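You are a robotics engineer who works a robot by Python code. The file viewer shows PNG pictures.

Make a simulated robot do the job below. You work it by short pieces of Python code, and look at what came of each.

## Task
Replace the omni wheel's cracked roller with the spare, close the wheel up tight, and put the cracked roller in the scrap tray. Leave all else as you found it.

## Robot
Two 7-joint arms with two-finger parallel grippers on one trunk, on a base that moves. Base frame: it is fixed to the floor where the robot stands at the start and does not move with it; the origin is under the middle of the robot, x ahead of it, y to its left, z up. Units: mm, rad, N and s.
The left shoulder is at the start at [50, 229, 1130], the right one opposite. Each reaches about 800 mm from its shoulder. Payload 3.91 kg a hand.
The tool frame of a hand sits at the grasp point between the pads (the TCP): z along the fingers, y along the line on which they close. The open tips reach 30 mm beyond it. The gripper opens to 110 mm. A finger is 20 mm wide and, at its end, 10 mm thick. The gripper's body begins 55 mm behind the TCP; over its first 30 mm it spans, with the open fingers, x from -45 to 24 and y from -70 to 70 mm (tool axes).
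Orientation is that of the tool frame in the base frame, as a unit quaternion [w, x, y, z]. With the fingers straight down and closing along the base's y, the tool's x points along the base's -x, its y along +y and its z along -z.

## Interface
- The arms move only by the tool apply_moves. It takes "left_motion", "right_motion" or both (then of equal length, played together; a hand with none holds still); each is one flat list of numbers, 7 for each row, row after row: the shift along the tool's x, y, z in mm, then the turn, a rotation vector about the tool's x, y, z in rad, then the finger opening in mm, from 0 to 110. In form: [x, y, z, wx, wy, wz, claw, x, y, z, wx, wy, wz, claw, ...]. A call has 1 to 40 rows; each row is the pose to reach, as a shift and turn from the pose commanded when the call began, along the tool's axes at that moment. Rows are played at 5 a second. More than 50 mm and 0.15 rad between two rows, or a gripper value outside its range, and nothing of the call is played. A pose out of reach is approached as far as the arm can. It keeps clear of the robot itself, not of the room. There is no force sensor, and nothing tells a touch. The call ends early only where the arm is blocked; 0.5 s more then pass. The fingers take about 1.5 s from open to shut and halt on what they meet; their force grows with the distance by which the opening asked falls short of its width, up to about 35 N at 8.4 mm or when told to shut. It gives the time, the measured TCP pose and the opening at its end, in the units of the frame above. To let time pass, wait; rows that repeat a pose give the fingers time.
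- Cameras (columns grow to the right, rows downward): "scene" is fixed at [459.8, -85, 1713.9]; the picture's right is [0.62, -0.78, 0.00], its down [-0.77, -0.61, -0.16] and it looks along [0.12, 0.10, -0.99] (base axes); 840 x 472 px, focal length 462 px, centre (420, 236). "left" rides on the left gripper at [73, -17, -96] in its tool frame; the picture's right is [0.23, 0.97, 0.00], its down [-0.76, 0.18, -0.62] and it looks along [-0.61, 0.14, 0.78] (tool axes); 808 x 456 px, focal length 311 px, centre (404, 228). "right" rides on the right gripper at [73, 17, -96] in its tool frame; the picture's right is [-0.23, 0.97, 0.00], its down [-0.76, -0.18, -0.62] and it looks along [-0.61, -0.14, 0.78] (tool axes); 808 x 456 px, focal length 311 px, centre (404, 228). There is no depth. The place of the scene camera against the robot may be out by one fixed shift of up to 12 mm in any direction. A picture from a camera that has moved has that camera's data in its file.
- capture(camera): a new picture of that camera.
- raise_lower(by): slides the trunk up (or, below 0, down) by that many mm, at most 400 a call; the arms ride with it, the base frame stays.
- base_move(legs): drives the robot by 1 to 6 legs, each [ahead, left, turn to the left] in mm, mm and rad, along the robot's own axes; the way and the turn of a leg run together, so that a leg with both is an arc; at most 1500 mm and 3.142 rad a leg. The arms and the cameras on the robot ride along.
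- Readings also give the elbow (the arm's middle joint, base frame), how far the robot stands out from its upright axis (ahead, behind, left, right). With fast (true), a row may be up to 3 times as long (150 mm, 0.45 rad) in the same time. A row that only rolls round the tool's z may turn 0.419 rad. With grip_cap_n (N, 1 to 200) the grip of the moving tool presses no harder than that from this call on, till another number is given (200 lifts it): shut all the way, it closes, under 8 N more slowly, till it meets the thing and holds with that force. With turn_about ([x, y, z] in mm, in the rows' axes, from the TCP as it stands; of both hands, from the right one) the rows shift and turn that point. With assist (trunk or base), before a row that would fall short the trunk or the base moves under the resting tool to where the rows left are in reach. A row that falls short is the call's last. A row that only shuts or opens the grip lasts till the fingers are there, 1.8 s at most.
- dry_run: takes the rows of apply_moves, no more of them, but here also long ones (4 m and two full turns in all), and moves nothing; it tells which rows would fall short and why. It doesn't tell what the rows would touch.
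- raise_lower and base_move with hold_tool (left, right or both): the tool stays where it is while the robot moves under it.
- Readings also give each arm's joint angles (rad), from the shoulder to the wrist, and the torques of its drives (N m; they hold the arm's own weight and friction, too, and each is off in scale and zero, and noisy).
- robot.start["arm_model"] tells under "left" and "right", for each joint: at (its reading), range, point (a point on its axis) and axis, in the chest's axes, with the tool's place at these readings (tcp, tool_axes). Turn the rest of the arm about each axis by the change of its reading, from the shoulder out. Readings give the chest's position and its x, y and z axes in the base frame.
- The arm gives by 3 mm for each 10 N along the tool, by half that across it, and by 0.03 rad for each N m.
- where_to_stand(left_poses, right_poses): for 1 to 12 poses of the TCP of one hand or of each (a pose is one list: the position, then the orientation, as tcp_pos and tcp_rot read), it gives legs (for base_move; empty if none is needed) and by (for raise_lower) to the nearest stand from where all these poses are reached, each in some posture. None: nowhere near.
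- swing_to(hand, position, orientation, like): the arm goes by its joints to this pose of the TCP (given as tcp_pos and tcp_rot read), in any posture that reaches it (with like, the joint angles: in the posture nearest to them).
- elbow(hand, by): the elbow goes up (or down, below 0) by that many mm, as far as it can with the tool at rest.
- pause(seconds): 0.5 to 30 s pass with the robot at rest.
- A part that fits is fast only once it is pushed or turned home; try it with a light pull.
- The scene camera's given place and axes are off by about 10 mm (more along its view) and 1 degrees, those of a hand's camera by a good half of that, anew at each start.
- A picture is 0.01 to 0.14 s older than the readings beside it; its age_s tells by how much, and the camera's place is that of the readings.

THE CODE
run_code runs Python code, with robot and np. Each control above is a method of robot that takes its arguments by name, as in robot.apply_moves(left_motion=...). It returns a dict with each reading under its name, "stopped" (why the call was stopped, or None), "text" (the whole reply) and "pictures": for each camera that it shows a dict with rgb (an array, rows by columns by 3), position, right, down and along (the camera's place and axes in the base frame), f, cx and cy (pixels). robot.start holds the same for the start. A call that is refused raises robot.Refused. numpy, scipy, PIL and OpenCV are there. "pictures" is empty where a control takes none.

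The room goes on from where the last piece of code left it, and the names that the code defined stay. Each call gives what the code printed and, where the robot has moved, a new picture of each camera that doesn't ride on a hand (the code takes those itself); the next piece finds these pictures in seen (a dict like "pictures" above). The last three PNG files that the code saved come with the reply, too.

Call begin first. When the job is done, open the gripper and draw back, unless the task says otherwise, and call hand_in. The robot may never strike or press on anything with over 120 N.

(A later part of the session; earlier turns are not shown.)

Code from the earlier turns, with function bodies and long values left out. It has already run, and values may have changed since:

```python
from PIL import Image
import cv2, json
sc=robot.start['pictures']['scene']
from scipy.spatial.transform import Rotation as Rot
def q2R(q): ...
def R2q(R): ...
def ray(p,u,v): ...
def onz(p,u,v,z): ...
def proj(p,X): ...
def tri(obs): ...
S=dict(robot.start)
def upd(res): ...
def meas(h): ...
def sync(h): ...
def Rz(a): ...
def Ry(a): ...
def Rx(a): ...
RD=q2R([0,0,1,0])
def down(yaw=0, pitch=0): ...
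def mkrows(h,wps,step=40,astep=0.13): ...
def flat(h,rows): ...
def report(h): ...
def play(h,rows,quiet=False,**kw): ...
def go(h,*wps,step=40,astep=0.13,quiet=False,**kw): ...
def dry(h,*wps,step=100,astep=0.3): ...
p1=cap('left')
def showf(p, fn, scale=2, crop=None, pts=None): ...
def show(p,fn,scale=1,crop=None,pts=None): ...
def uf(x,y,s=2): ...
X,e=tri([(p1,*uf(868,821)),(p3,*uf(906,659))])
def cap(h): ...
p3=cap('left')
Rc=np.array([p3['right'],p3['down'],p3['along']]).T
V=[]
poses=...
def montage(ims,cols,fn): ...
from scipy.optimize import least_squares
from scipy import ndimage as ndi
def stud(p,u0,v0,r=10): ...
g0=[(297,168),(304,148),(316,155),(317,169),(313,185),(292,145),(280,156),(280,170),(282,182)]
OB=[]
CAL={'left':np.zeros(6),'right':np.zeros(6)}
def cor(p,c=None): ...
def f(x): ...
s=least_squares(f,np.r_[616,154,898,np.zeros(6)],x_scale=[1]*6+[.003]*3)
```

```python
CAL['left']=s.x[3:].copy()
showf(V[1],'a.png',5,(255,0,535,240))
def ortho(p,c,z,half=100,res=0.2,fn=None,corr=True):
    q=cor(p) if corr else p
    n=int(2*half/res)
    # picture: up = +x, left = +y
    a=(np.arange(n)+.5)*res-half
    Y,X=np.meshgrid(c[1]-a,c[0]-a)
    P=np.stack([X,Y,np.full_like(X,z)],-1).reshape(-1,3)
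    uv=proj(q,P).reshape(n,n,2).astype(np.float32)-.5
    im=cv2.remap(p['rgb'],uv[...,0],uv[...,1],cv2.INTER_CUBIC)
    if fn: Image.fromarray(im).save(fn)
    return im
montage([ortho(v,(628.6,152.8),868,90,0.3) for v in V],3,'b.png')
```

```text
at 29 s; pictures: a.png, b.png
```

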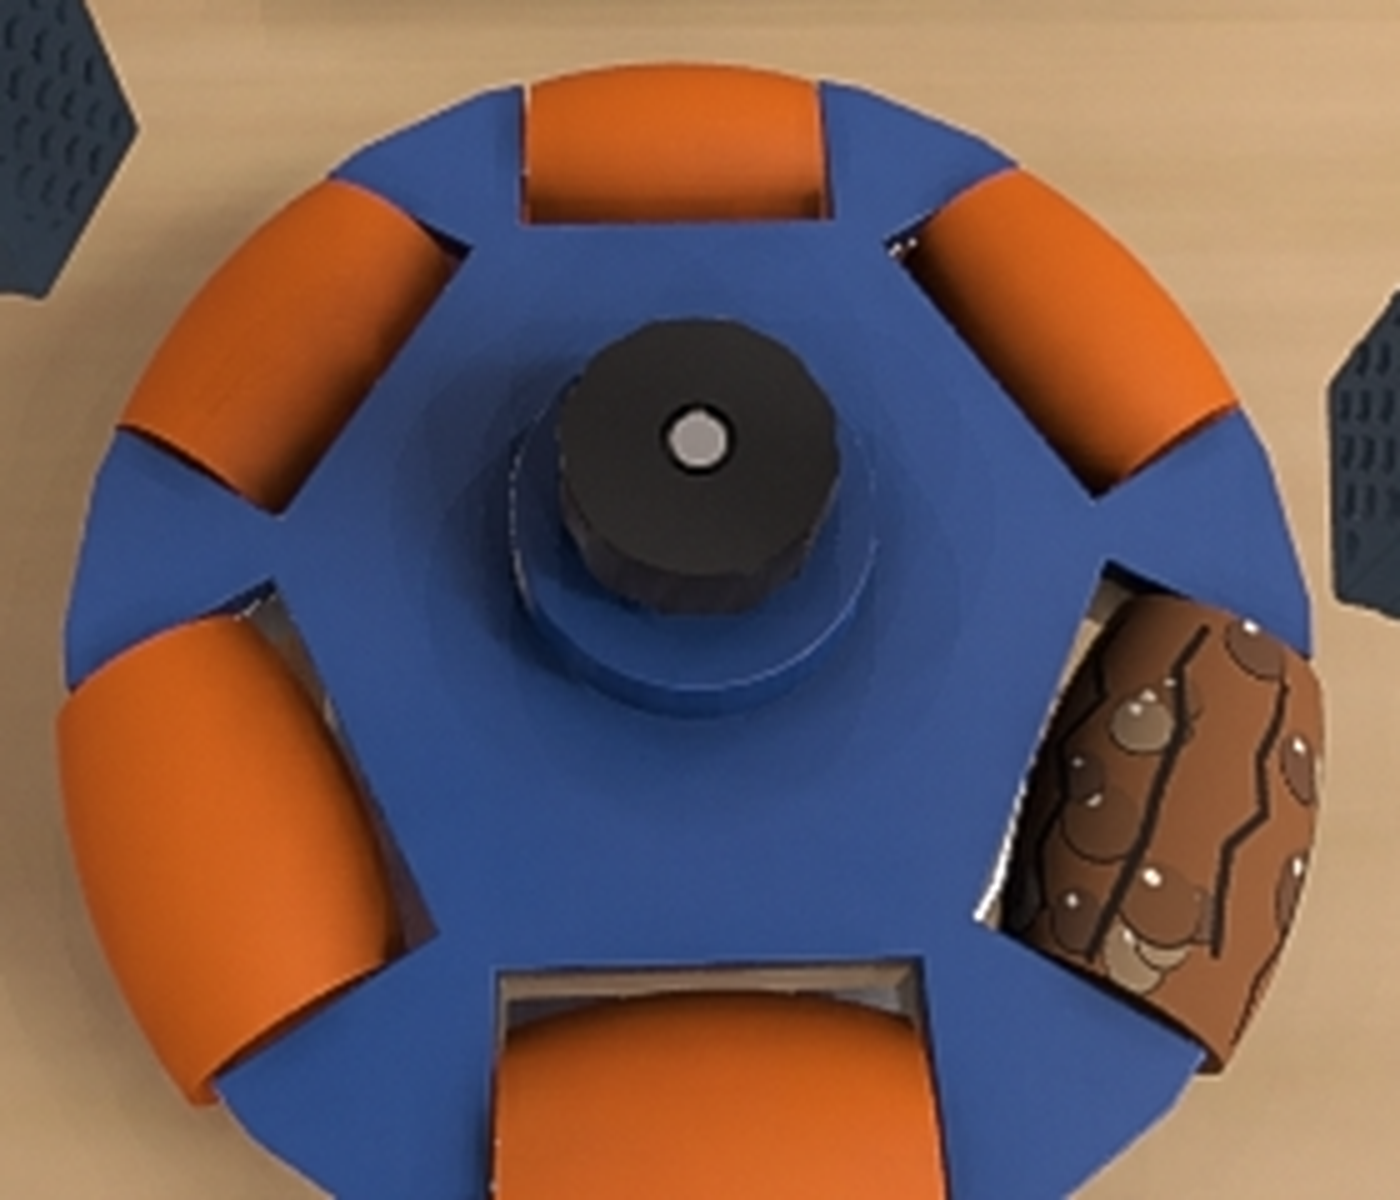

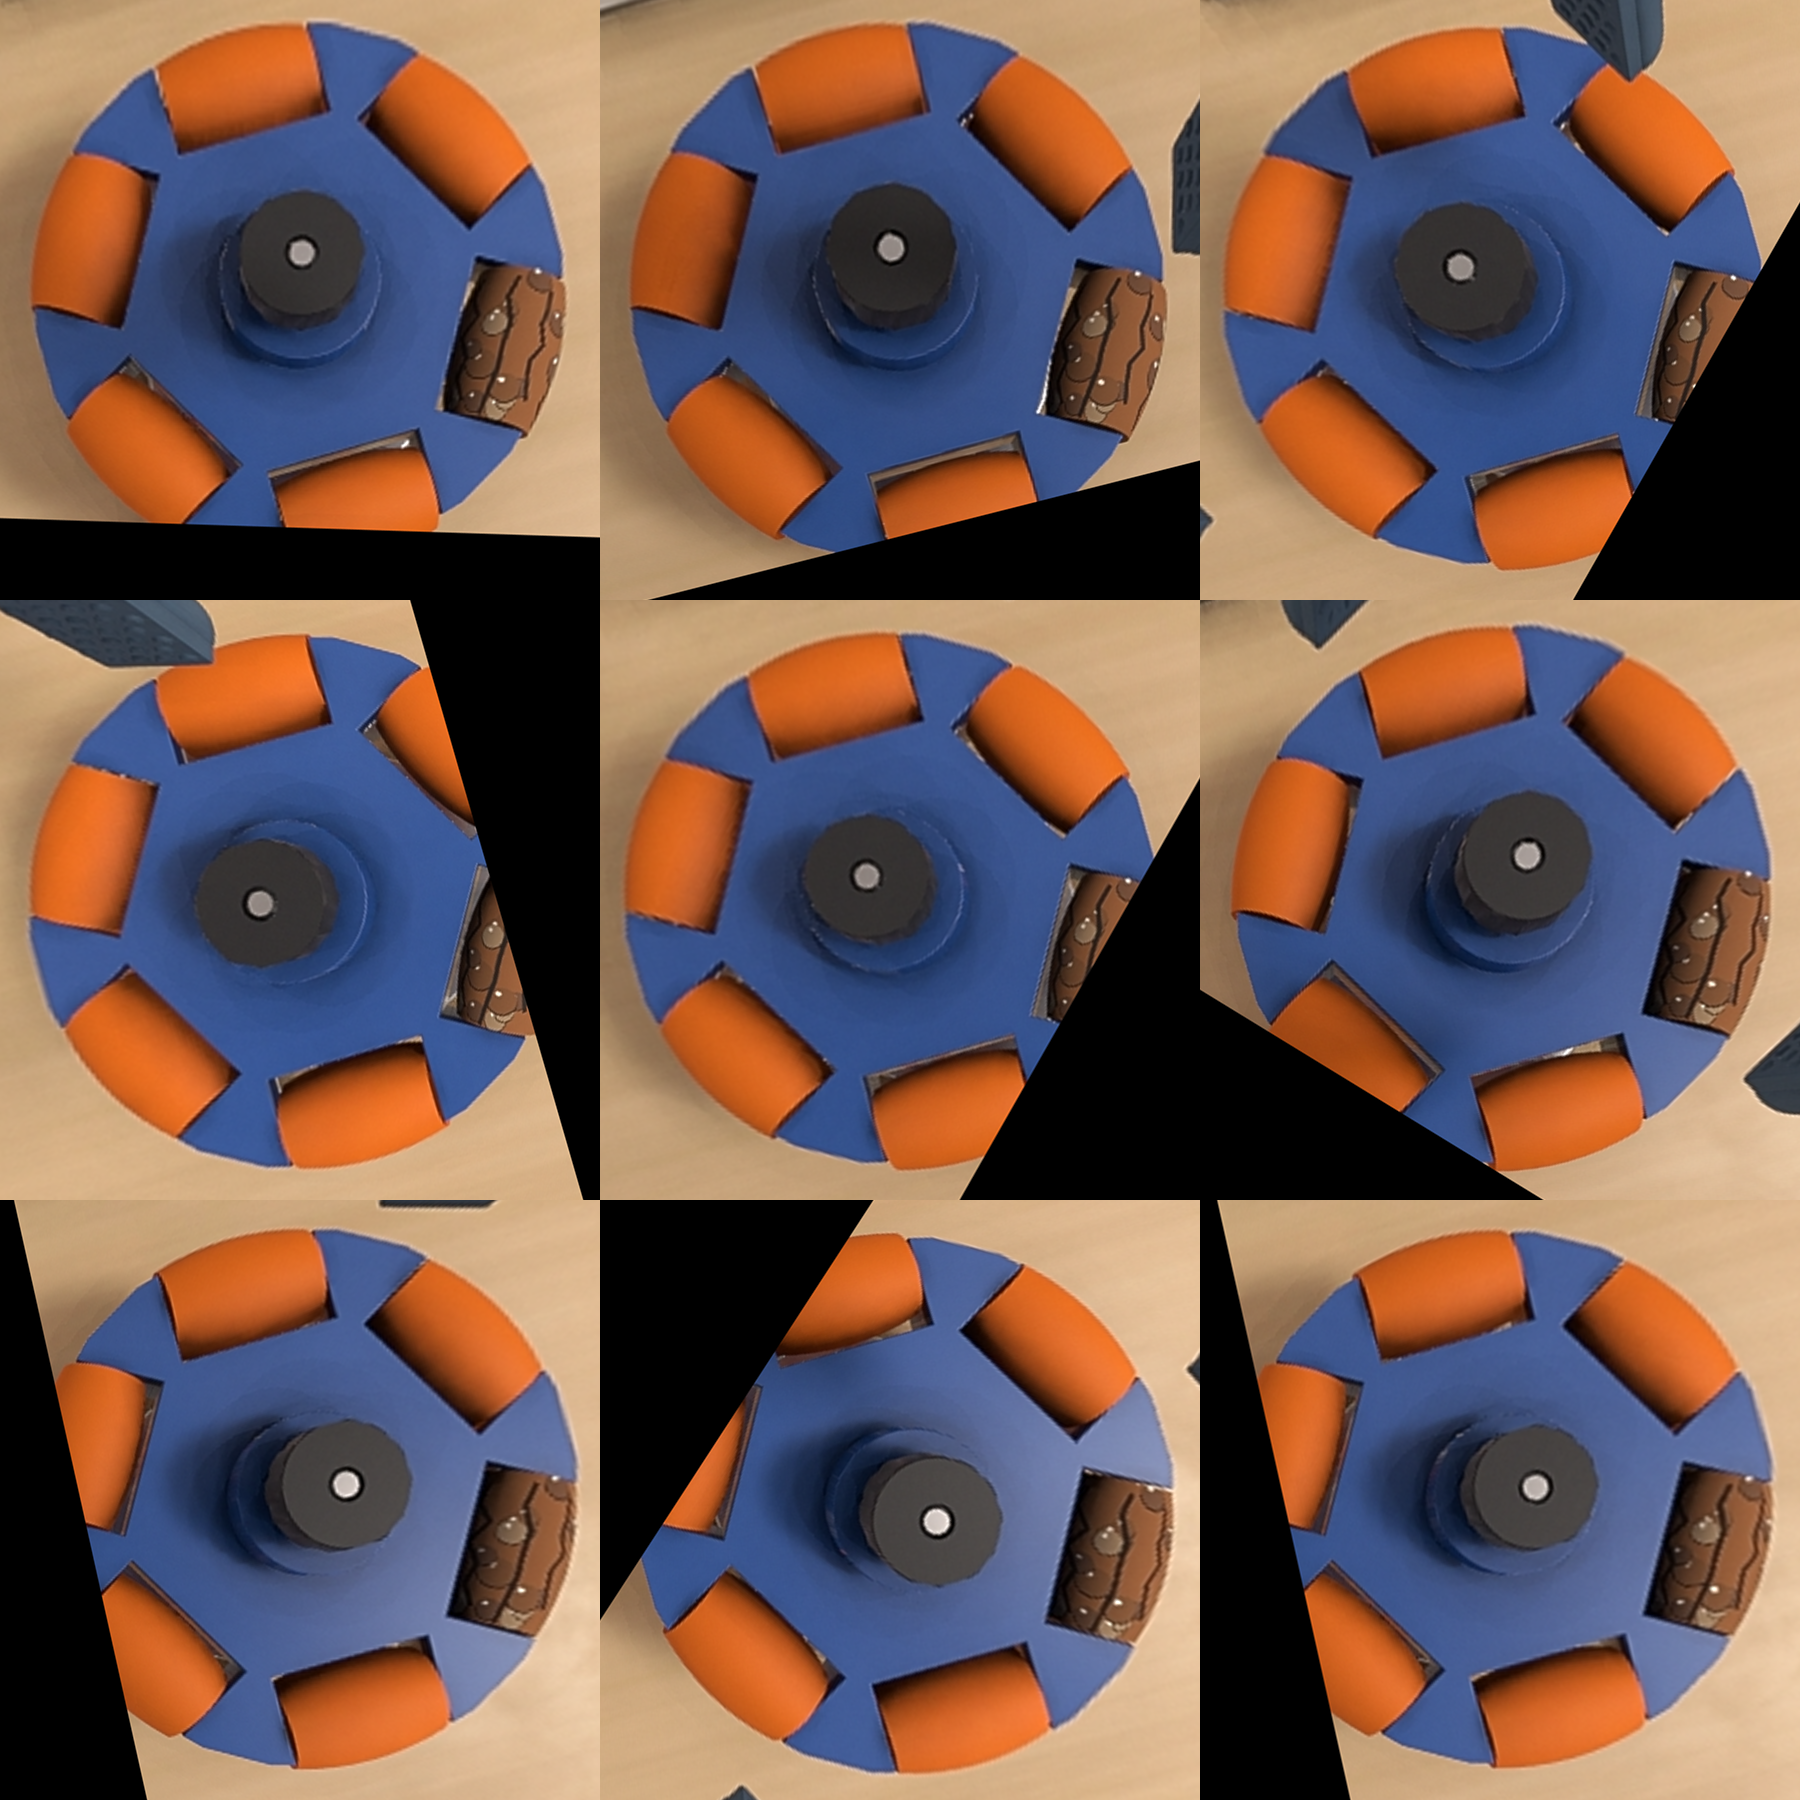

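```python
go('left',([500,230,1020],down(0,0.1)))
def P7(p,R): return [float(x) for x in list(p)+R2q(R)]
w=robot.where_to_stand(left_poses=[P7([628,153,900],down(0)),P7([625,-196,850],down(0.28)),P7([625,-196,930],down(0.28)),P7([560,340,850],down(0)),P7([612,90,890],down(1.33))])
print(w['text'])
print(S['stands out'])
for uv in [(280,325),(305,345),(330,360)]:
    print([onz(sc,*uv,z).round() for z in (0,200,400)])
```

```text
left t 31.6 pos [ 499.7  228.6 1021. ] err [-0.3 -1.4  1. ] rerr [-0.004  0.004  0.002] w 109.8 q [1.529, 0.791, -1.239, 1.665, 1.494, -1.808, 0.85]
legs: [[225.0, -150.0, 0.0]]
by: 0.0
[539.0, 295.0, 506.0, 448.0]
[array([ 99., 281.,   0.]), array([141., 238., 200.]), array([183., 195., 400.])]
[array([102., 163.,  -0.]), array([144., 134., 200.]), array([185., 105., 400.])]
[array([118.,  58.,   0.]), array([158.,  41., 200.]), array([198.,  25., 400.])]
at 32 s; pictures: scene
```

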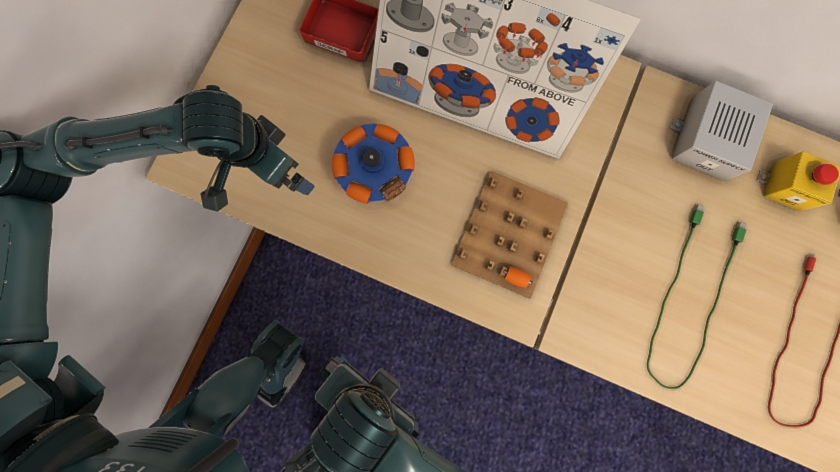

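```python
w=robot.where_to_stand(left_poses=[P7([628,153,900],down(0)),P7([628,153,980],down(0)),P7([560,340,850],down(0)),P7([500,220,830],down(0))],
  right_poses=[P7([625,-196,850],down(0.28)),P7([625,-196,930],down(0.28)),P7([612,90,890],down(1.33)),P7([612,90,960],down(1.33)),P7([612,90,890],down(-0.24))])
print(w['text'])
```

```text
legs: [[150.0, 75.0, 0.0]]
by: 0.0
at 32 s; pictures: scene
```

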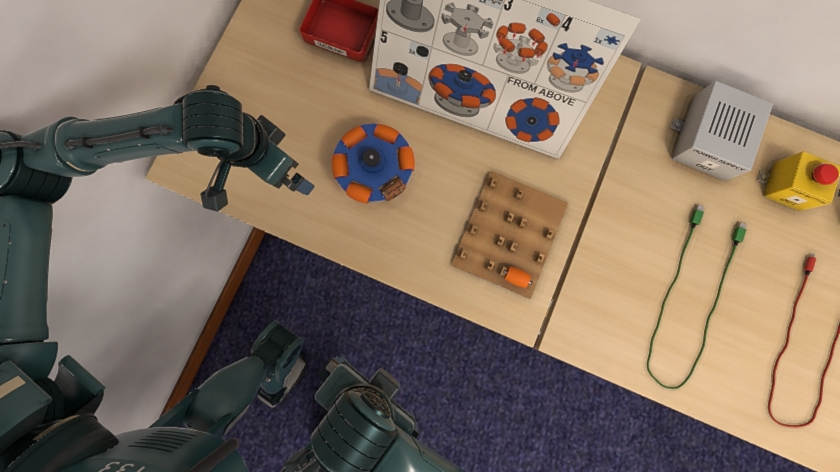

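```python
r_=upd(robot.base_move(legs=[[150,20,0]])); print(r_['text'])
sync('left');sync('right')
dry('right',([625,-196,950],down(0.28)),([625,-196,850],),([625,-196,980],),([612,90,980],down(1.33)),([612,90,880],))
```

```text
time_s: 33.2
left_tcp_pos: [652.4, 247.1, 1018.9]
left_tcp_rot: [0.051, 0.003, 0.999, 0.0]
left_gripper_width: 109.8
left_joint angles: [1.529, 0.789, -1.239, 1.665, 1.491, -1.808, 0.848]
left_joint torques: [13.54, 1.62, 8.35, -0.09, -0.03, -0.05, -0.02]
left_elbow: [432.7, 452.6, 1119.8]
right_tcp_pos: [485.4, -91.1, 1073.7]
right_tcp_rot: [0.0, 0.002, 1.0, 0.0]
right_gripper_width: 110.0
right_joint angles: [1.576, 0.562, -1.07, 2.093, -1.297, 2.0, -1.55]
right_joint torques: [11.82, -0.34, 4.62, -0.68, -0.06, 0.08, 0.07]
right_elbow: [471.1, -359.9, 1134.7]
trunk travel left (down, up): [-343.0, 160.0]
robot x, y, heading: [150.1, 17.2, -0.004]
stands out: [540.0, 295.0, 506.0, 448.0]
chest position: [150.0, 21.1, 1123.2]
chest axes: [[1.0, -0.0039, -0.0004], [0.0039, 1.0, -0.0001], [0.0004, 0.0001, 1.0]]
right hand would fall short: row 10, 11 (row 10: joint 7 at its end (1 is at the shoulder); short by 47.0 mm and 0.192 rad; another posture of the arm reaches the last pose; with assist the robot looks for a place from which the rows are in reach)
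at 33 s; pictures: scene
```

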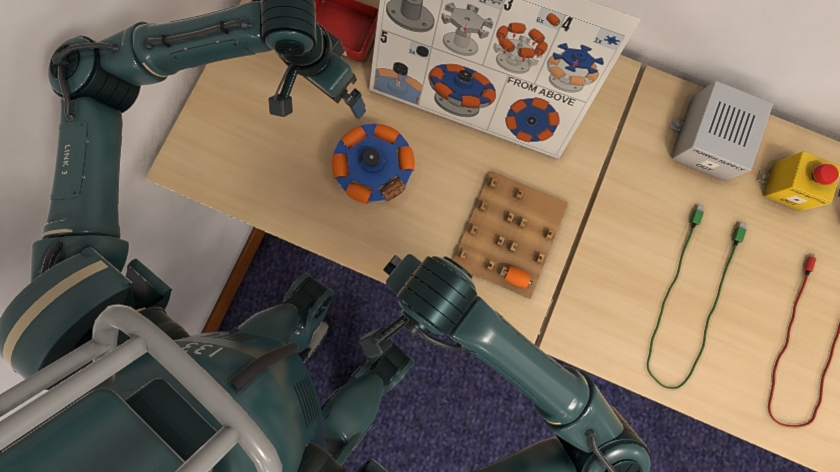

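```python
def settle(h,t=0.6):
    upd(robot.pause(seconds=t))
def clear():
    e=np.array(S['left_elbow']); return round(455-75-(-0.28*e[0]+0.96*e[1]))
V2=[]
T=np.array([628,153,898.])
def look(yaw,pitch,roll,d):
    R=Rz(yaw)@Ry(-pitch)@Rx(roll)@RD
    return T-R[:,2]*d,R
for a in [(0,0,0,65),(0,0.5,0,90),(0,0.15,0.35,95),(0,0.15,-0.35,95),(1.1,0,0,65),(2.0,0,0,65),(0.6,0.3,0,120),(-1.1,0,0,65),(-2.3,0,0,65),(-1.0,0.1,0,120)]:
    P,R=look(*a)
    r_=go('left',(P,R),astep=0.14,quiet=True)
    if r_['stopped']: break
    e0=meas('left')[0]-P
    settle('left'); print(e0.round(1),clear(),end=' '); report('left')
    V2.append(cap('left'))
montage([v['rgb'][:300,100:700][::-1,::-1] for v in V2],3,'a.png')
```

```text
[-3.7  3.1  1.7] 119 left t 34.9 pos [624.2 155.8 964.9] err [-3.8  2.8  1.9] rerr [-0.    -0.002 -0.004] w 109.8 q [1.435, 0.593, -1.288, 1.693, 1.48, -1.787, 1.073]
[0.6 0.1 1. ] 81 left t 36.8 pos [585.4 153.  977.8] err [0.5 0.  0.8] rerr [0.004 0.007 0.001] w 109.8 q [1.449, 0.749, -1.344, 2.21, 1.091, -1.669, 1.391]
[-0.6  1.4  5.2] 192 left t 38.7 pos [615.3 121.1 988.6] err [0.6 0.7 2.4] rerr [ 0.001 -0.002 -0.   ] w 109.8 q [1.705, 0.37, -1.6, 1.693, 1.463, -1.878, 1.314]
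[-0.1 -0.4  3.3] 31 left t 40.7 pos [614.7 185.1 989.1] err [ 0.  -0.5  2.9] rerr [ 0.005 -0.002  0.003] w 109.8 q [1.56, 0.925, -1.398, 1.895, 1.689, -1.358, 0.951]
[0.9 0.1 0.4] 122 left t 43.5 pos [628.8 152.8 963.3] err [ 0.8 -0.2  0.3] rerr [ 0.001 -0.002 -0.002] w 109.8 q [1.632, 0.604, -1.536, 1.67, 1.627, -1.632, 2.171]
[-0.6 -0.7  2.5] 132 left t 46.4 pos [627.3 152.2 965.8] err [-0.7 -0.8  2.8] rerr [ 0.004 -0.    -0.002] w 109.8 q [1.997, 0.536, -2.028, 1.674, 1.918, -1.321, 3.012]
[ 1.1 -0.7  1.7] 143 left t 49.7 pos [ 599.7  132.3 1014.3] err [ 1.  -0.7  1.7] rerr [ 0.    -0.003  0.002] w 109.8 q [2.115, 0.485, -1.946, 1.89, 1.712, -1.438, 1.923]
[-0.3  1.4 -0.2] 129 left t 53.4 pos [627.7 154.5 962.6] err [-0.3  1.5 -0.4] rerr [-0.005  0.003  0.002] w 109.8 q [1.859, 0.581, -1.845, 1.672, 1.801, -1.435, -0.052]
[0.9 1.6 2. ] 121 left t 56.2 pos [628.9 154.4 965.1] err [0.9 1.4 2.1] rerr [0.001 0.003 0.003] w 109.8 q [1.829, 0.59, -1.794, 1.669, 1.782, -1.477, -1.248]
[-0.1 -0.2  1.5] 96 left t 59.3 pos [ 621.3  162.9 1018.9] err [-0.2 -0.2  1.5] rerr [-0.    -0.     0.004] w 109.8 q [1.955, 0.674, -1.792, 1.737, 1.866, -1.447, 0.033]
at 59 s; pictures: scene, a.png
```

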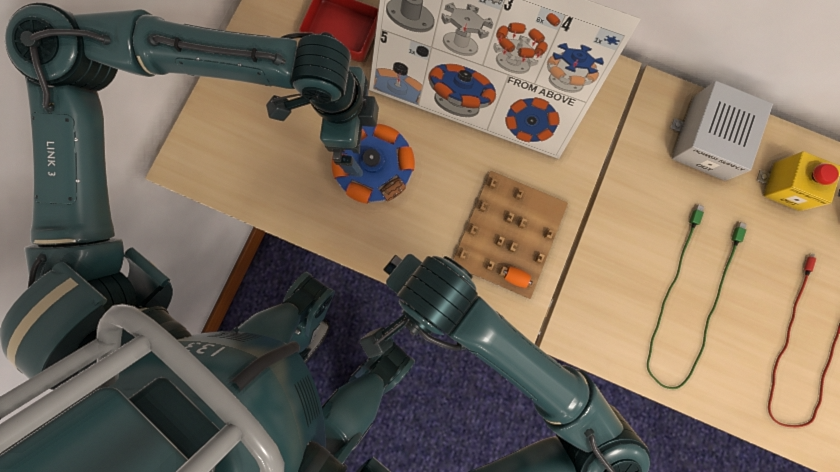

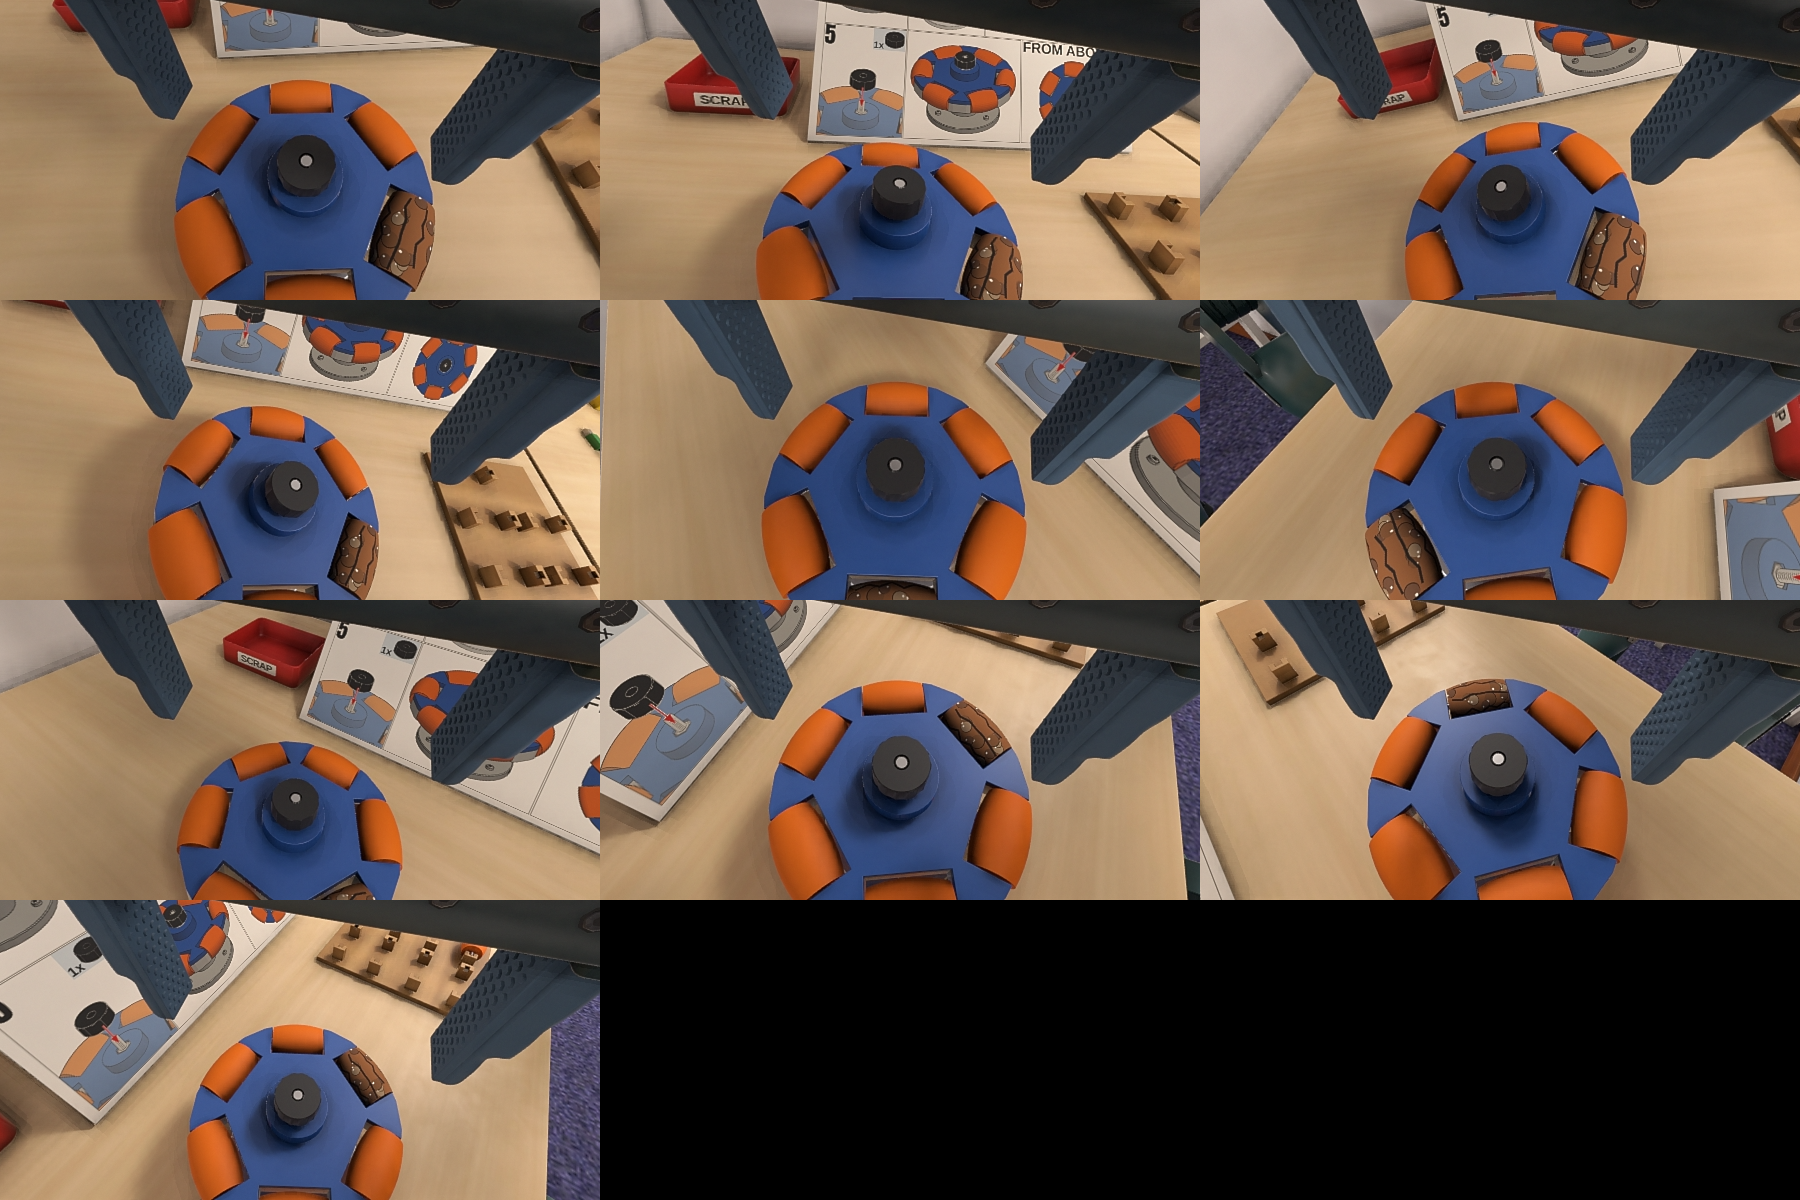

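```python
g1=[(306,160),(299,183),(300,186),(295,184),(295,165),(296,164),(295,198),(301,162),(298,158),(297,195)]
ST2=[stud(v,700-x,300-y,9)[:2] for v,(x,y) in zip(V2,g1)]
ST1=[(o[1],o[2]) for o in OB[:9]]
def blue(p):
    a=p['rgb'].astype(np.float32); return a[...,2]-a[...,0]
def plate_edges(m):
    # m: cx,cy,z,theta,a,b ; returns list of (point, tangent, outward normal(non-blue side))
    cx,cy,z,th,a,b=m; out=[]
    for k in range(6):
        t=th+k*np.pi/3; er=np.array([np.cos(t),np.sin(t),0]); et=np.array([-np.sin(t),np.cos(t),0]); c=np.array([cx,cy,z])
        for s_ in np.linspace(-.85,.85,7): out.append((c+er*a+et*b*s_,et,er))
        for sg in(-1,1):
            for d in (2,5,8): out.append((c+er*(a+d)+et*b*sg,er,-sg*et))
    return [np.array(x) for x in zip(*out)]
def find_edges(p,q,m,rng=4):
    P,Tn,N=plate_edges(m); B=blue(p); res=[]
    uv=proj(q,P); tv=proj(q,P+Tn*.5)-uv; nv=proj(q,P+N*.5)-uv
    for i in range(len(P)):
        t=tv[i]/np.linalg.norm(tv[i]); n=np.array([-t[1],t[0]]); n*=np.sign(n@nv[i])
        ss=np.arange(-rng-1,rng+1.01,.25); pts=uv[i]+ss[:,None]*n
        if pts.min()<2 or pts[:,0].max()>805 or pts[:,1].max()>453: continue
        pr=np.mean([ndi.map_coordinates(B,[(pts+k*t)[:,1]-.5,(pts+k*t)[:,0]-.5],order=1) for k in(-1,0,1)],0)
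        if pr[:4].mean()<45 or pr[-4:].mean()>15: continue
        hi=pr[:4].mean()
        # use brightness of blue channel for the half level
        Bc=np.mean([ndi.map_coordinates(p['rgb'][...,2].astype(np.float32),[(pts+k*t)[:,1]-.5,(pts+k*t)[:,0]-.5],order=1) for k in(-1,0,1)],0)
        lo=min(0,pr[-4:].mean()); lev=(hi+lo)/2
        j=np.argmax(pr<lev)
        if j==0: continue
        s0=ss[j-1]+.25*(pr[j-1]-lev)/(pr[j-1]-pr[j])
        res.append((i,uv[i]+s0*n,n))
    return res
def vcor(p,c,d):
    q=cor(p,c)
    Rr=Rot.from_rotvec(d[3:]).as_matrix()
    q['position']=p['tp']+d[:3]+Rr@(q['position']-p['tp'])
    for k in('right','down','along'): q[k]=Rr@q[k]
    return q
def bundle(views,studs,c0,m0,zs,iters=3,sp=0.4,sr=0.002,fixm=False):
    n=len(views); x=np.r_[c0,m0,zs,np.zeros(6*n)]
    for it in range(iters):
        E=[find_edges(p,vcor(p,x[:6],x[13+6*i:19+6*i]),x[6:12],6 if it==0 else 3) for i,p in enumerate(views)]
        E=[(np.array([e[0] for e in ee]),np.array([e[1] for e in ee]),np.array([e[2] for e in ee])) for ee in E]
        def f(x):
            P=plate_edges(x[6:12])[0]; r=[]
            for i,p in enumerate(views):
                q=vcor(p,x[:6],x[13+6*i:19+6*i]); idx,uv,nn=E[i]
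                r.append(((proj(q,P[idx])-uv)*nn).sum(1)/1.0)
                r.append((proj(q,[x[6],x[7],x[12]])-studs[i])/0.3)
            d=x[13:].reshape(-1,6)
            r+= [d[:,:3].ravel()/sp,d[:,3:].ravel()/sr,x[:3]/5,x[3:6]/0.012]
            return np.concatenate(r)
        s=least_squares(f,x,loss='soft_l1',x_scale='jac'); x=s.x
        sd=np.sqrt(np.diag(np.linalg.inv(s.jac.T@s.jac)))
        print('cost',round(s.cost,1),[len(e[0]) for e in E]); print(x[:13]); 
    print('sd',sd[:13]); print(x[13:].reshape(-1,6)*[1,1,1,1000,1000,1000])
    return x
x2=bundle(V2,ST2,CAL['left'],[628.5,152.8,868,np.radians(-104),48.5,23.5],898)
x1=bundle(V,ST1,CAL['left'],[628.5,152.8,868,np.radians(-104),48.5,23.5],898)
```

```text
cost 92.6 [76, 51, 60, 74, 73, 75, 63, 73, 75, 67]
[  1.941   8.166   1.788   0.003   0.001  -0.014 628.006 152.846 868.337
  -1.828  48.767  23.209 898.128]
cost 58.7 [78, 54, 68, 76, 78, 77, 67, 78, 78, 75]
[  2.18    7.619   4.045   0.004  -0.001  -0.013 627.986 152.817 868.591
  -1.83   48.086  22.974 898.101]
cost 57.3 [78, 54, 69, 76, 78, 77, 67, 78, 78, 75]
[  2.214   7.524   4.511   0.004  -0.001  -0.013 627.986 152.82  868.673
  -1.83   47.95   22.919 898.123]
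sd [0.71  0.911 1.812 0.002 0.005 0.005 0.221 0.242 0.872 0.007 0.449 0.218
 0.827]
[[ 0.204 -0.113  0.251 -0.234 -0.497 -0.24 ]
 [-0.097  0.366  0.048  0.566  0.432 -0.003]
 [ 0.175  0.009 -0.538 -0.34  -0.843 -0.427]
 [ 0.031 -0.26   0.173 -0.202 -0.176 -0.256]
 [ 0.219 -1.389 -0.071 -0.751 -1.287  0.451]
 [-0.045  0.291  0.134  0.225  0.089  0.54 ]
 [-1.15   1.043  0.064  2.671  0.796  0.409]
 [-0.432 -0.661 -0.459 -0.327  0.773 -0.534]
 [ 0.336 -0.243  0.032  0.223 -0.228  0.086]
 [-0.012  1.038  0.052  1.509  0.331  0.662]]
cost 74.1 [73, 74, 73, 71, 72, 74, 74, 65, 73]
[  3.61    6.502   4.611   0.004  -0.007  -0.009 628.314 152.92  867.408
  -1.837  48.234  22.906 897.147]
cost 54.8 [78, 78, 78, 72, 77, 78, 78, 73, 78]
[  3.524   7.469   4.888   0.005  -0.007  -0.009 628.211 152.904 870.371
  -1.838  47.463  22.663 899.569]
cost 52.6 [78, 78, 78, 72, 77, 78, 78, 73, 78]
[  3.501   7.673   4.921   0.005  -0.007  -0.009 628.192 152.903 870.882
  -1.838  47.344  22.623 900.023]
sd [1.11  5.884 7.285 0.003 0.01  0.013 0.237 0.262 9.755 0.016 0.599 0.288
 9.649]
[[-0.22  -0.083  0.191 -0.129  0.53  -0.066]
 [-0.321  0.036  0.202  0.062  0.283  0.39 ]
 [-0.139 -0.084 -0.242  0.173  0.304 -0.431]
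 [ 0.044  0.986  0.779  1.038 -0.402  0.241]
 [ 0.521 -0.027  0.232 -0.261 -1.354  0.064]
 [-0.026  0.26   0.27   0.767 -0.107  0.548]
 [-0.13   0.07  -0.616  0.601  0.131 -0.038]
 [ 0.371 -0.134 -0.635 -0.005 -0.761 -0.789]
 [ 0.094 -1.103 -0.323 -0.789  0.024  0.038]]
at 59 s; pictures: none, as the robot has not moved
```

```python
CAL['left']=x2[:6].copy()
WC=np.array([628.05,152.85]); TH=-1.831
def tool2w(p,pt): return p['tp']+np.array(pt,float)@p['tR'].T
go('left',([560,260,1000],down(0,0.1),35)); go('left',(None,None,35))
pa=cap('left')
def fing(p,w): return [proj(cor(p),tool2w(p,[x,sg*(w/2+dy),z])) for x in(-10,10) for sg in(-1,1) for z in(30,20,10,0,-10,-20) for dy in (0,)]
showf(pa,'a.png',5,(280,100,530,300),fing(pa,pa['w']))
showf(V2[0],'b.png',4,(180,90,620,300),fing(V2[0],109.8))
dry('right',([500,-60,1000],down(0.9,0.6)),([540,20,900],down(0.95,1.1)))
```

```text
left t 61.2 pos [ 561.1  260.4 1001.4] err [1.1 0.4 1.4] rerr [ 0.002 -0.004  0.004] w 35.4 q [2.101, 1.014, -1.941, 2.061, 1.765, -1.466, 1.005]
left t 61.5 pos [ 561.1  260.6 1001.5] err [1.1 0.6 1.5] rerr [-0.    -0.002  0.002] w 35.4 q [2.101, 1.012, -1.941, 2.059, 1.765, -1.466, 1.004]
every row is in reach
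at 62 s; pictures: scene, a.png, b.png
```

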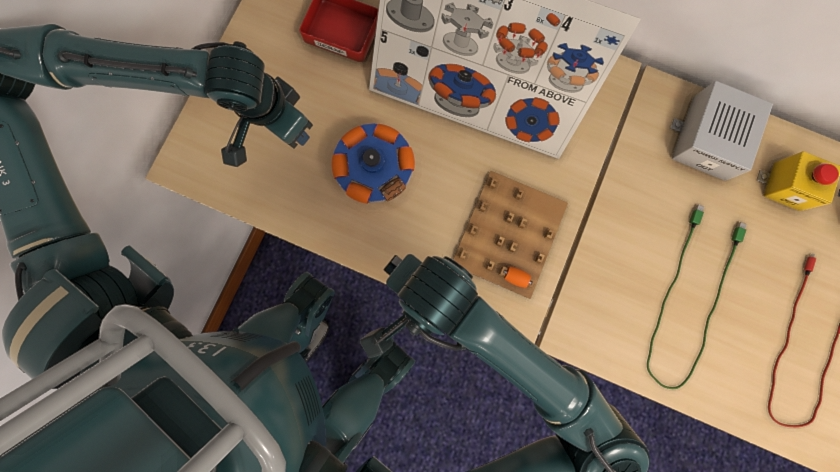

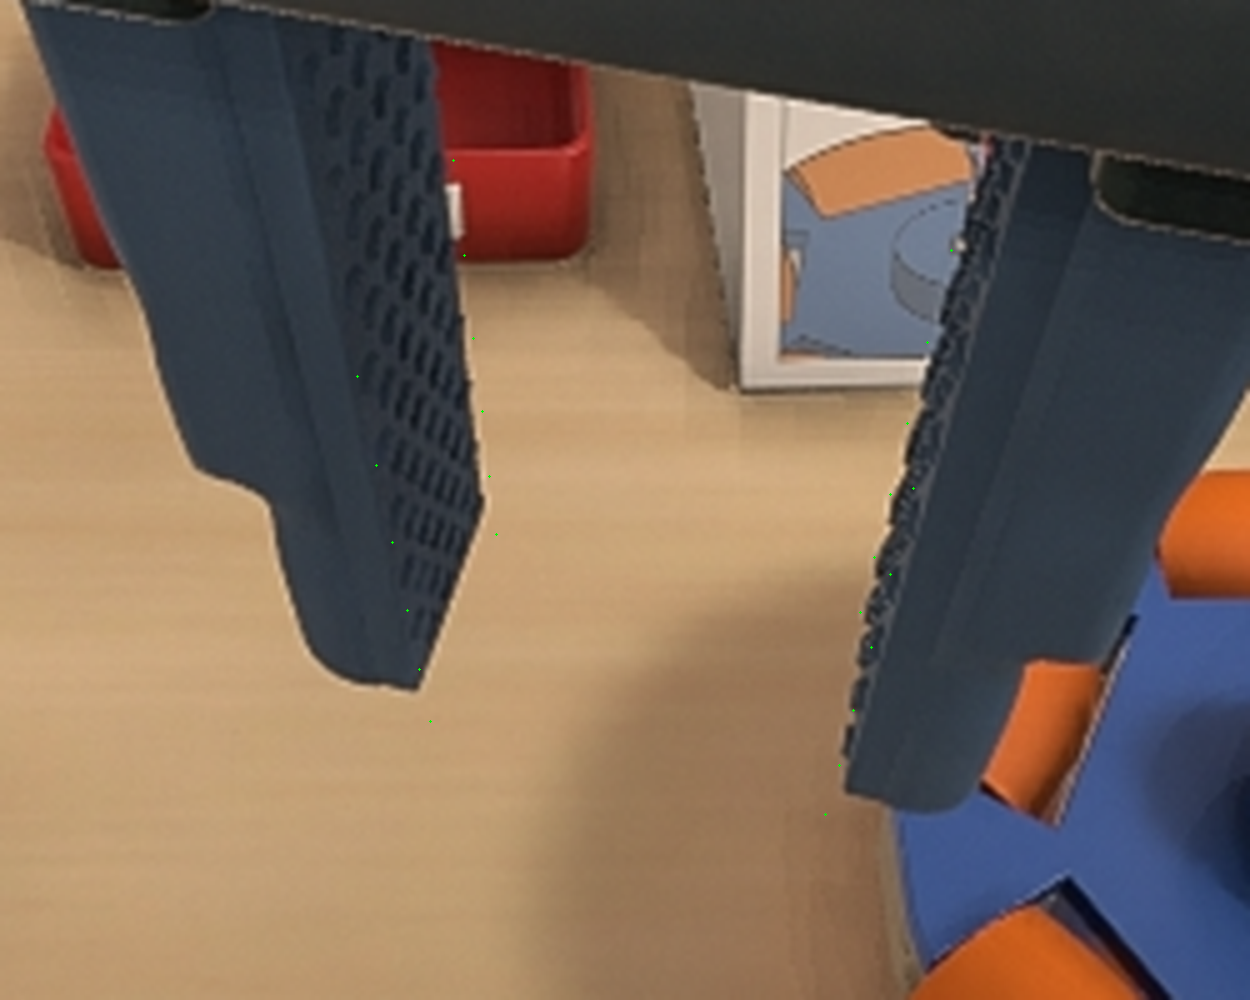

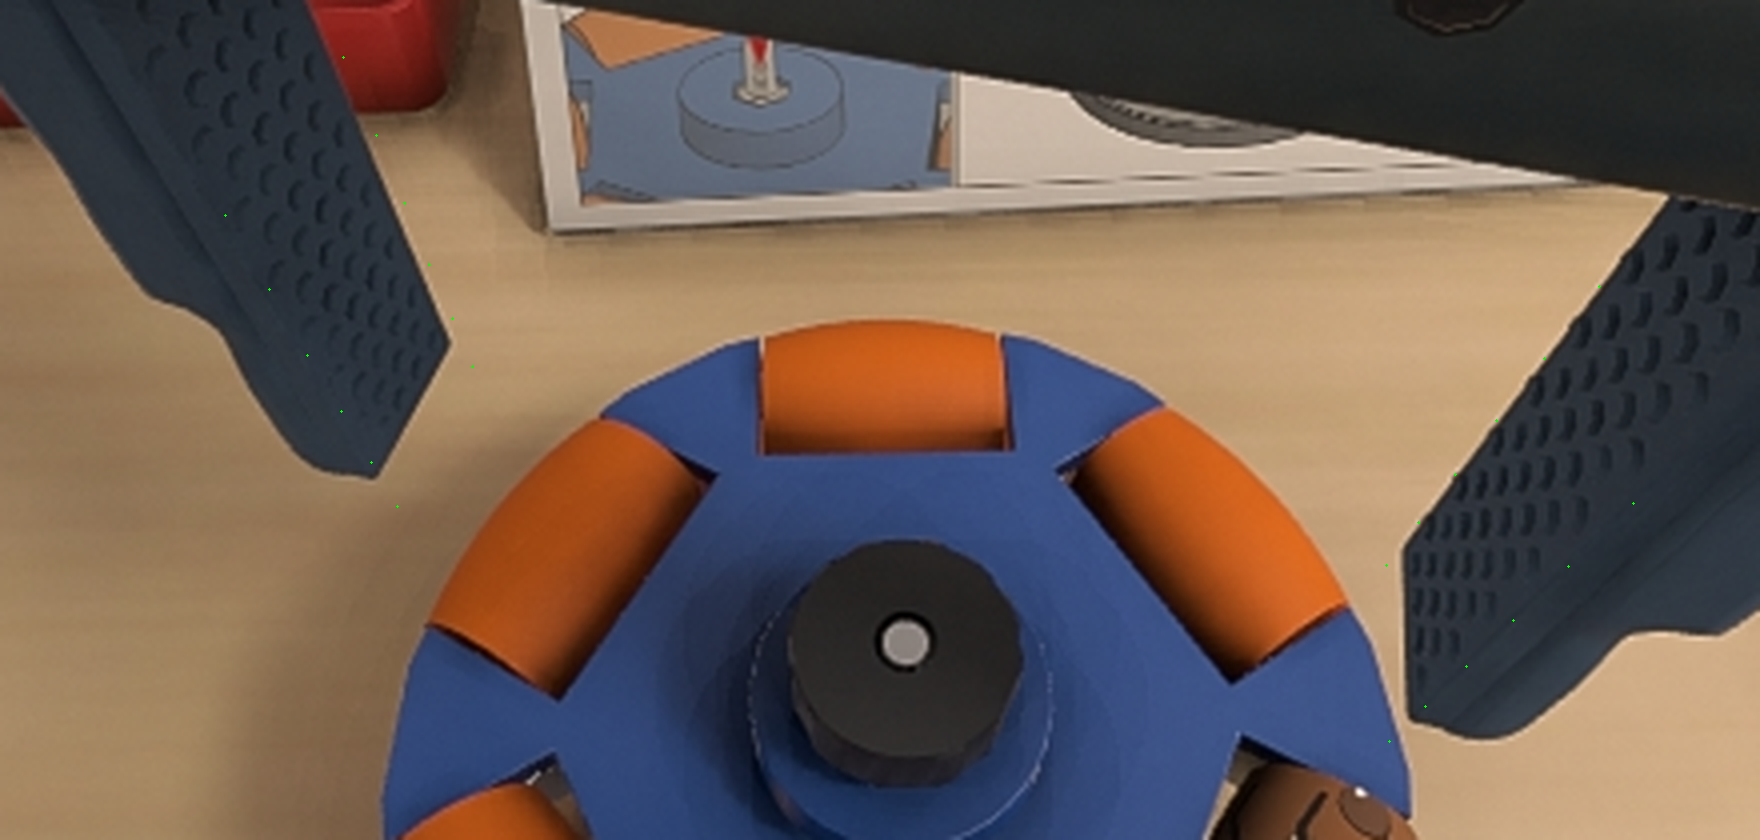

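```python
def ufc(x,y,s,crop): return crop[2]-x/s,crop[3]-y/s
def toolcam(p,shift=0):
    q=cor(p); R=p['tR']
    q2=dict(q); q2['position']=R.T@(q['position']-p['tp'])-np.array([0,shift,0])
    for k in('right','down','along'): q2[k]=R.T@q[k]
    return q2
ca=(280,100,530,300); cb=(180,90,620,300)
print(tri([(toolcam(pa,35.4/2),*ufc(485,500,5,ca)),(toolcam(V2[0],54.9),*ufc(450,343,4,cb))]))
print(tri([(toolcam(pa,35.4/2),*ufc(418,690,5,ca)),(toolcam(V2[0],54.9),*ufc(375,478,4,cb))]))
print(tri([(toolcam(pa,-35.4/2),*ufc(846,790,5,ca)),(toolcam(V2[0],-54.9),*ufc(1409,716,4,cb))]))
print(clear())
go('right',([500,-60,1000],down(0.9,0.6)),([530,0,930],down(0.95,1.0)))
settle('right')
pr1=cap('right'); showf(pr1,'a.png',2)
```

```text
(array([-8.603,  0.249, 22.588]), [array([ 0.1, -0.8]), array([-0.2,  0.7])])
(array([10.456,  0.278, 22.903]), [array([-0. ,  0.2]), array([ 0.1, -0.2])])
(array([ 8.058, -1.245, 27.997]), [array([-0.1,  0.6]), array([ 0.1, -0.7])])
0
right t 64.6 pos [530.9   2.6 930.1] err [0.9 2.6 0.1] rerr [ 0.003 -0.    -0.001] w 110.0 q [1.004, 0.819, -1.339, 2.377, -2.569, 0.866, -2.423]
at 65 s; pictures: scene, a.png
```

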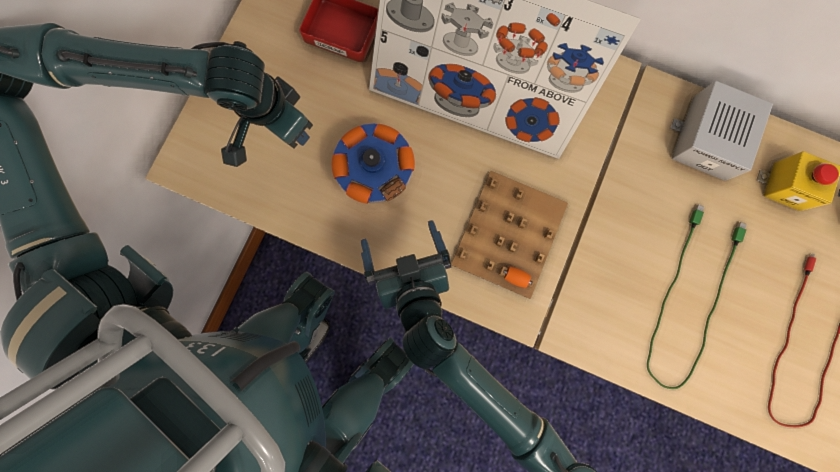

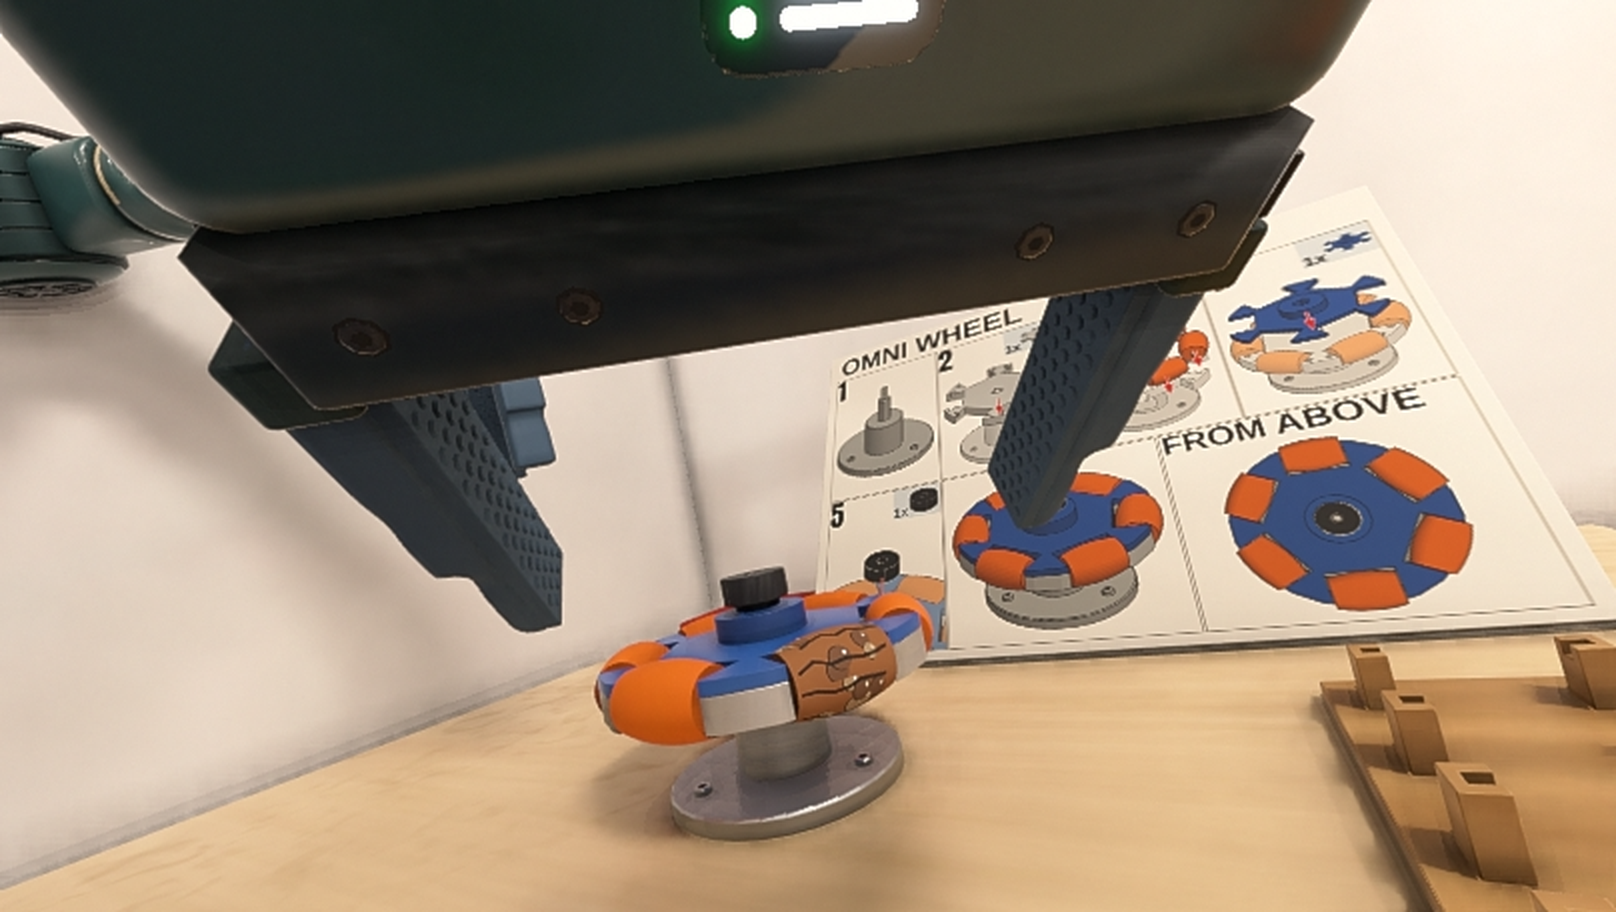

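```python
print(S['left_elbow'],S['left_joint torques'])
go('left',([628,153,985],down(0,0),60))
print(S['left_elbow'],clear(),S['stands out'])
sc2=seen['scene']
show(sc,'a.png',4,(130,140,330,440))
showf(pr1,'b.png',5,(300,20,560,200))
```

```text
[357.2, 503.2, 1201.4] [10.22, -1.46, 7.7, -1.6, -0.05, -0.07, -0.01]
left t 66.4 pos [625.9 151.9 985.2] err [-2.1 -1.1  0.2] rerr [0.    0.004 0.002] w 60.3 q [1.96, 0.56, -1.906, 1.663, 1.892, -1.429, 1.031]
[457.4, 396.6, 1215.0] 127 [523.0, 295.0, 447.0, 506.0]
at 66 s; pictures: scene, a.png, b.png
```

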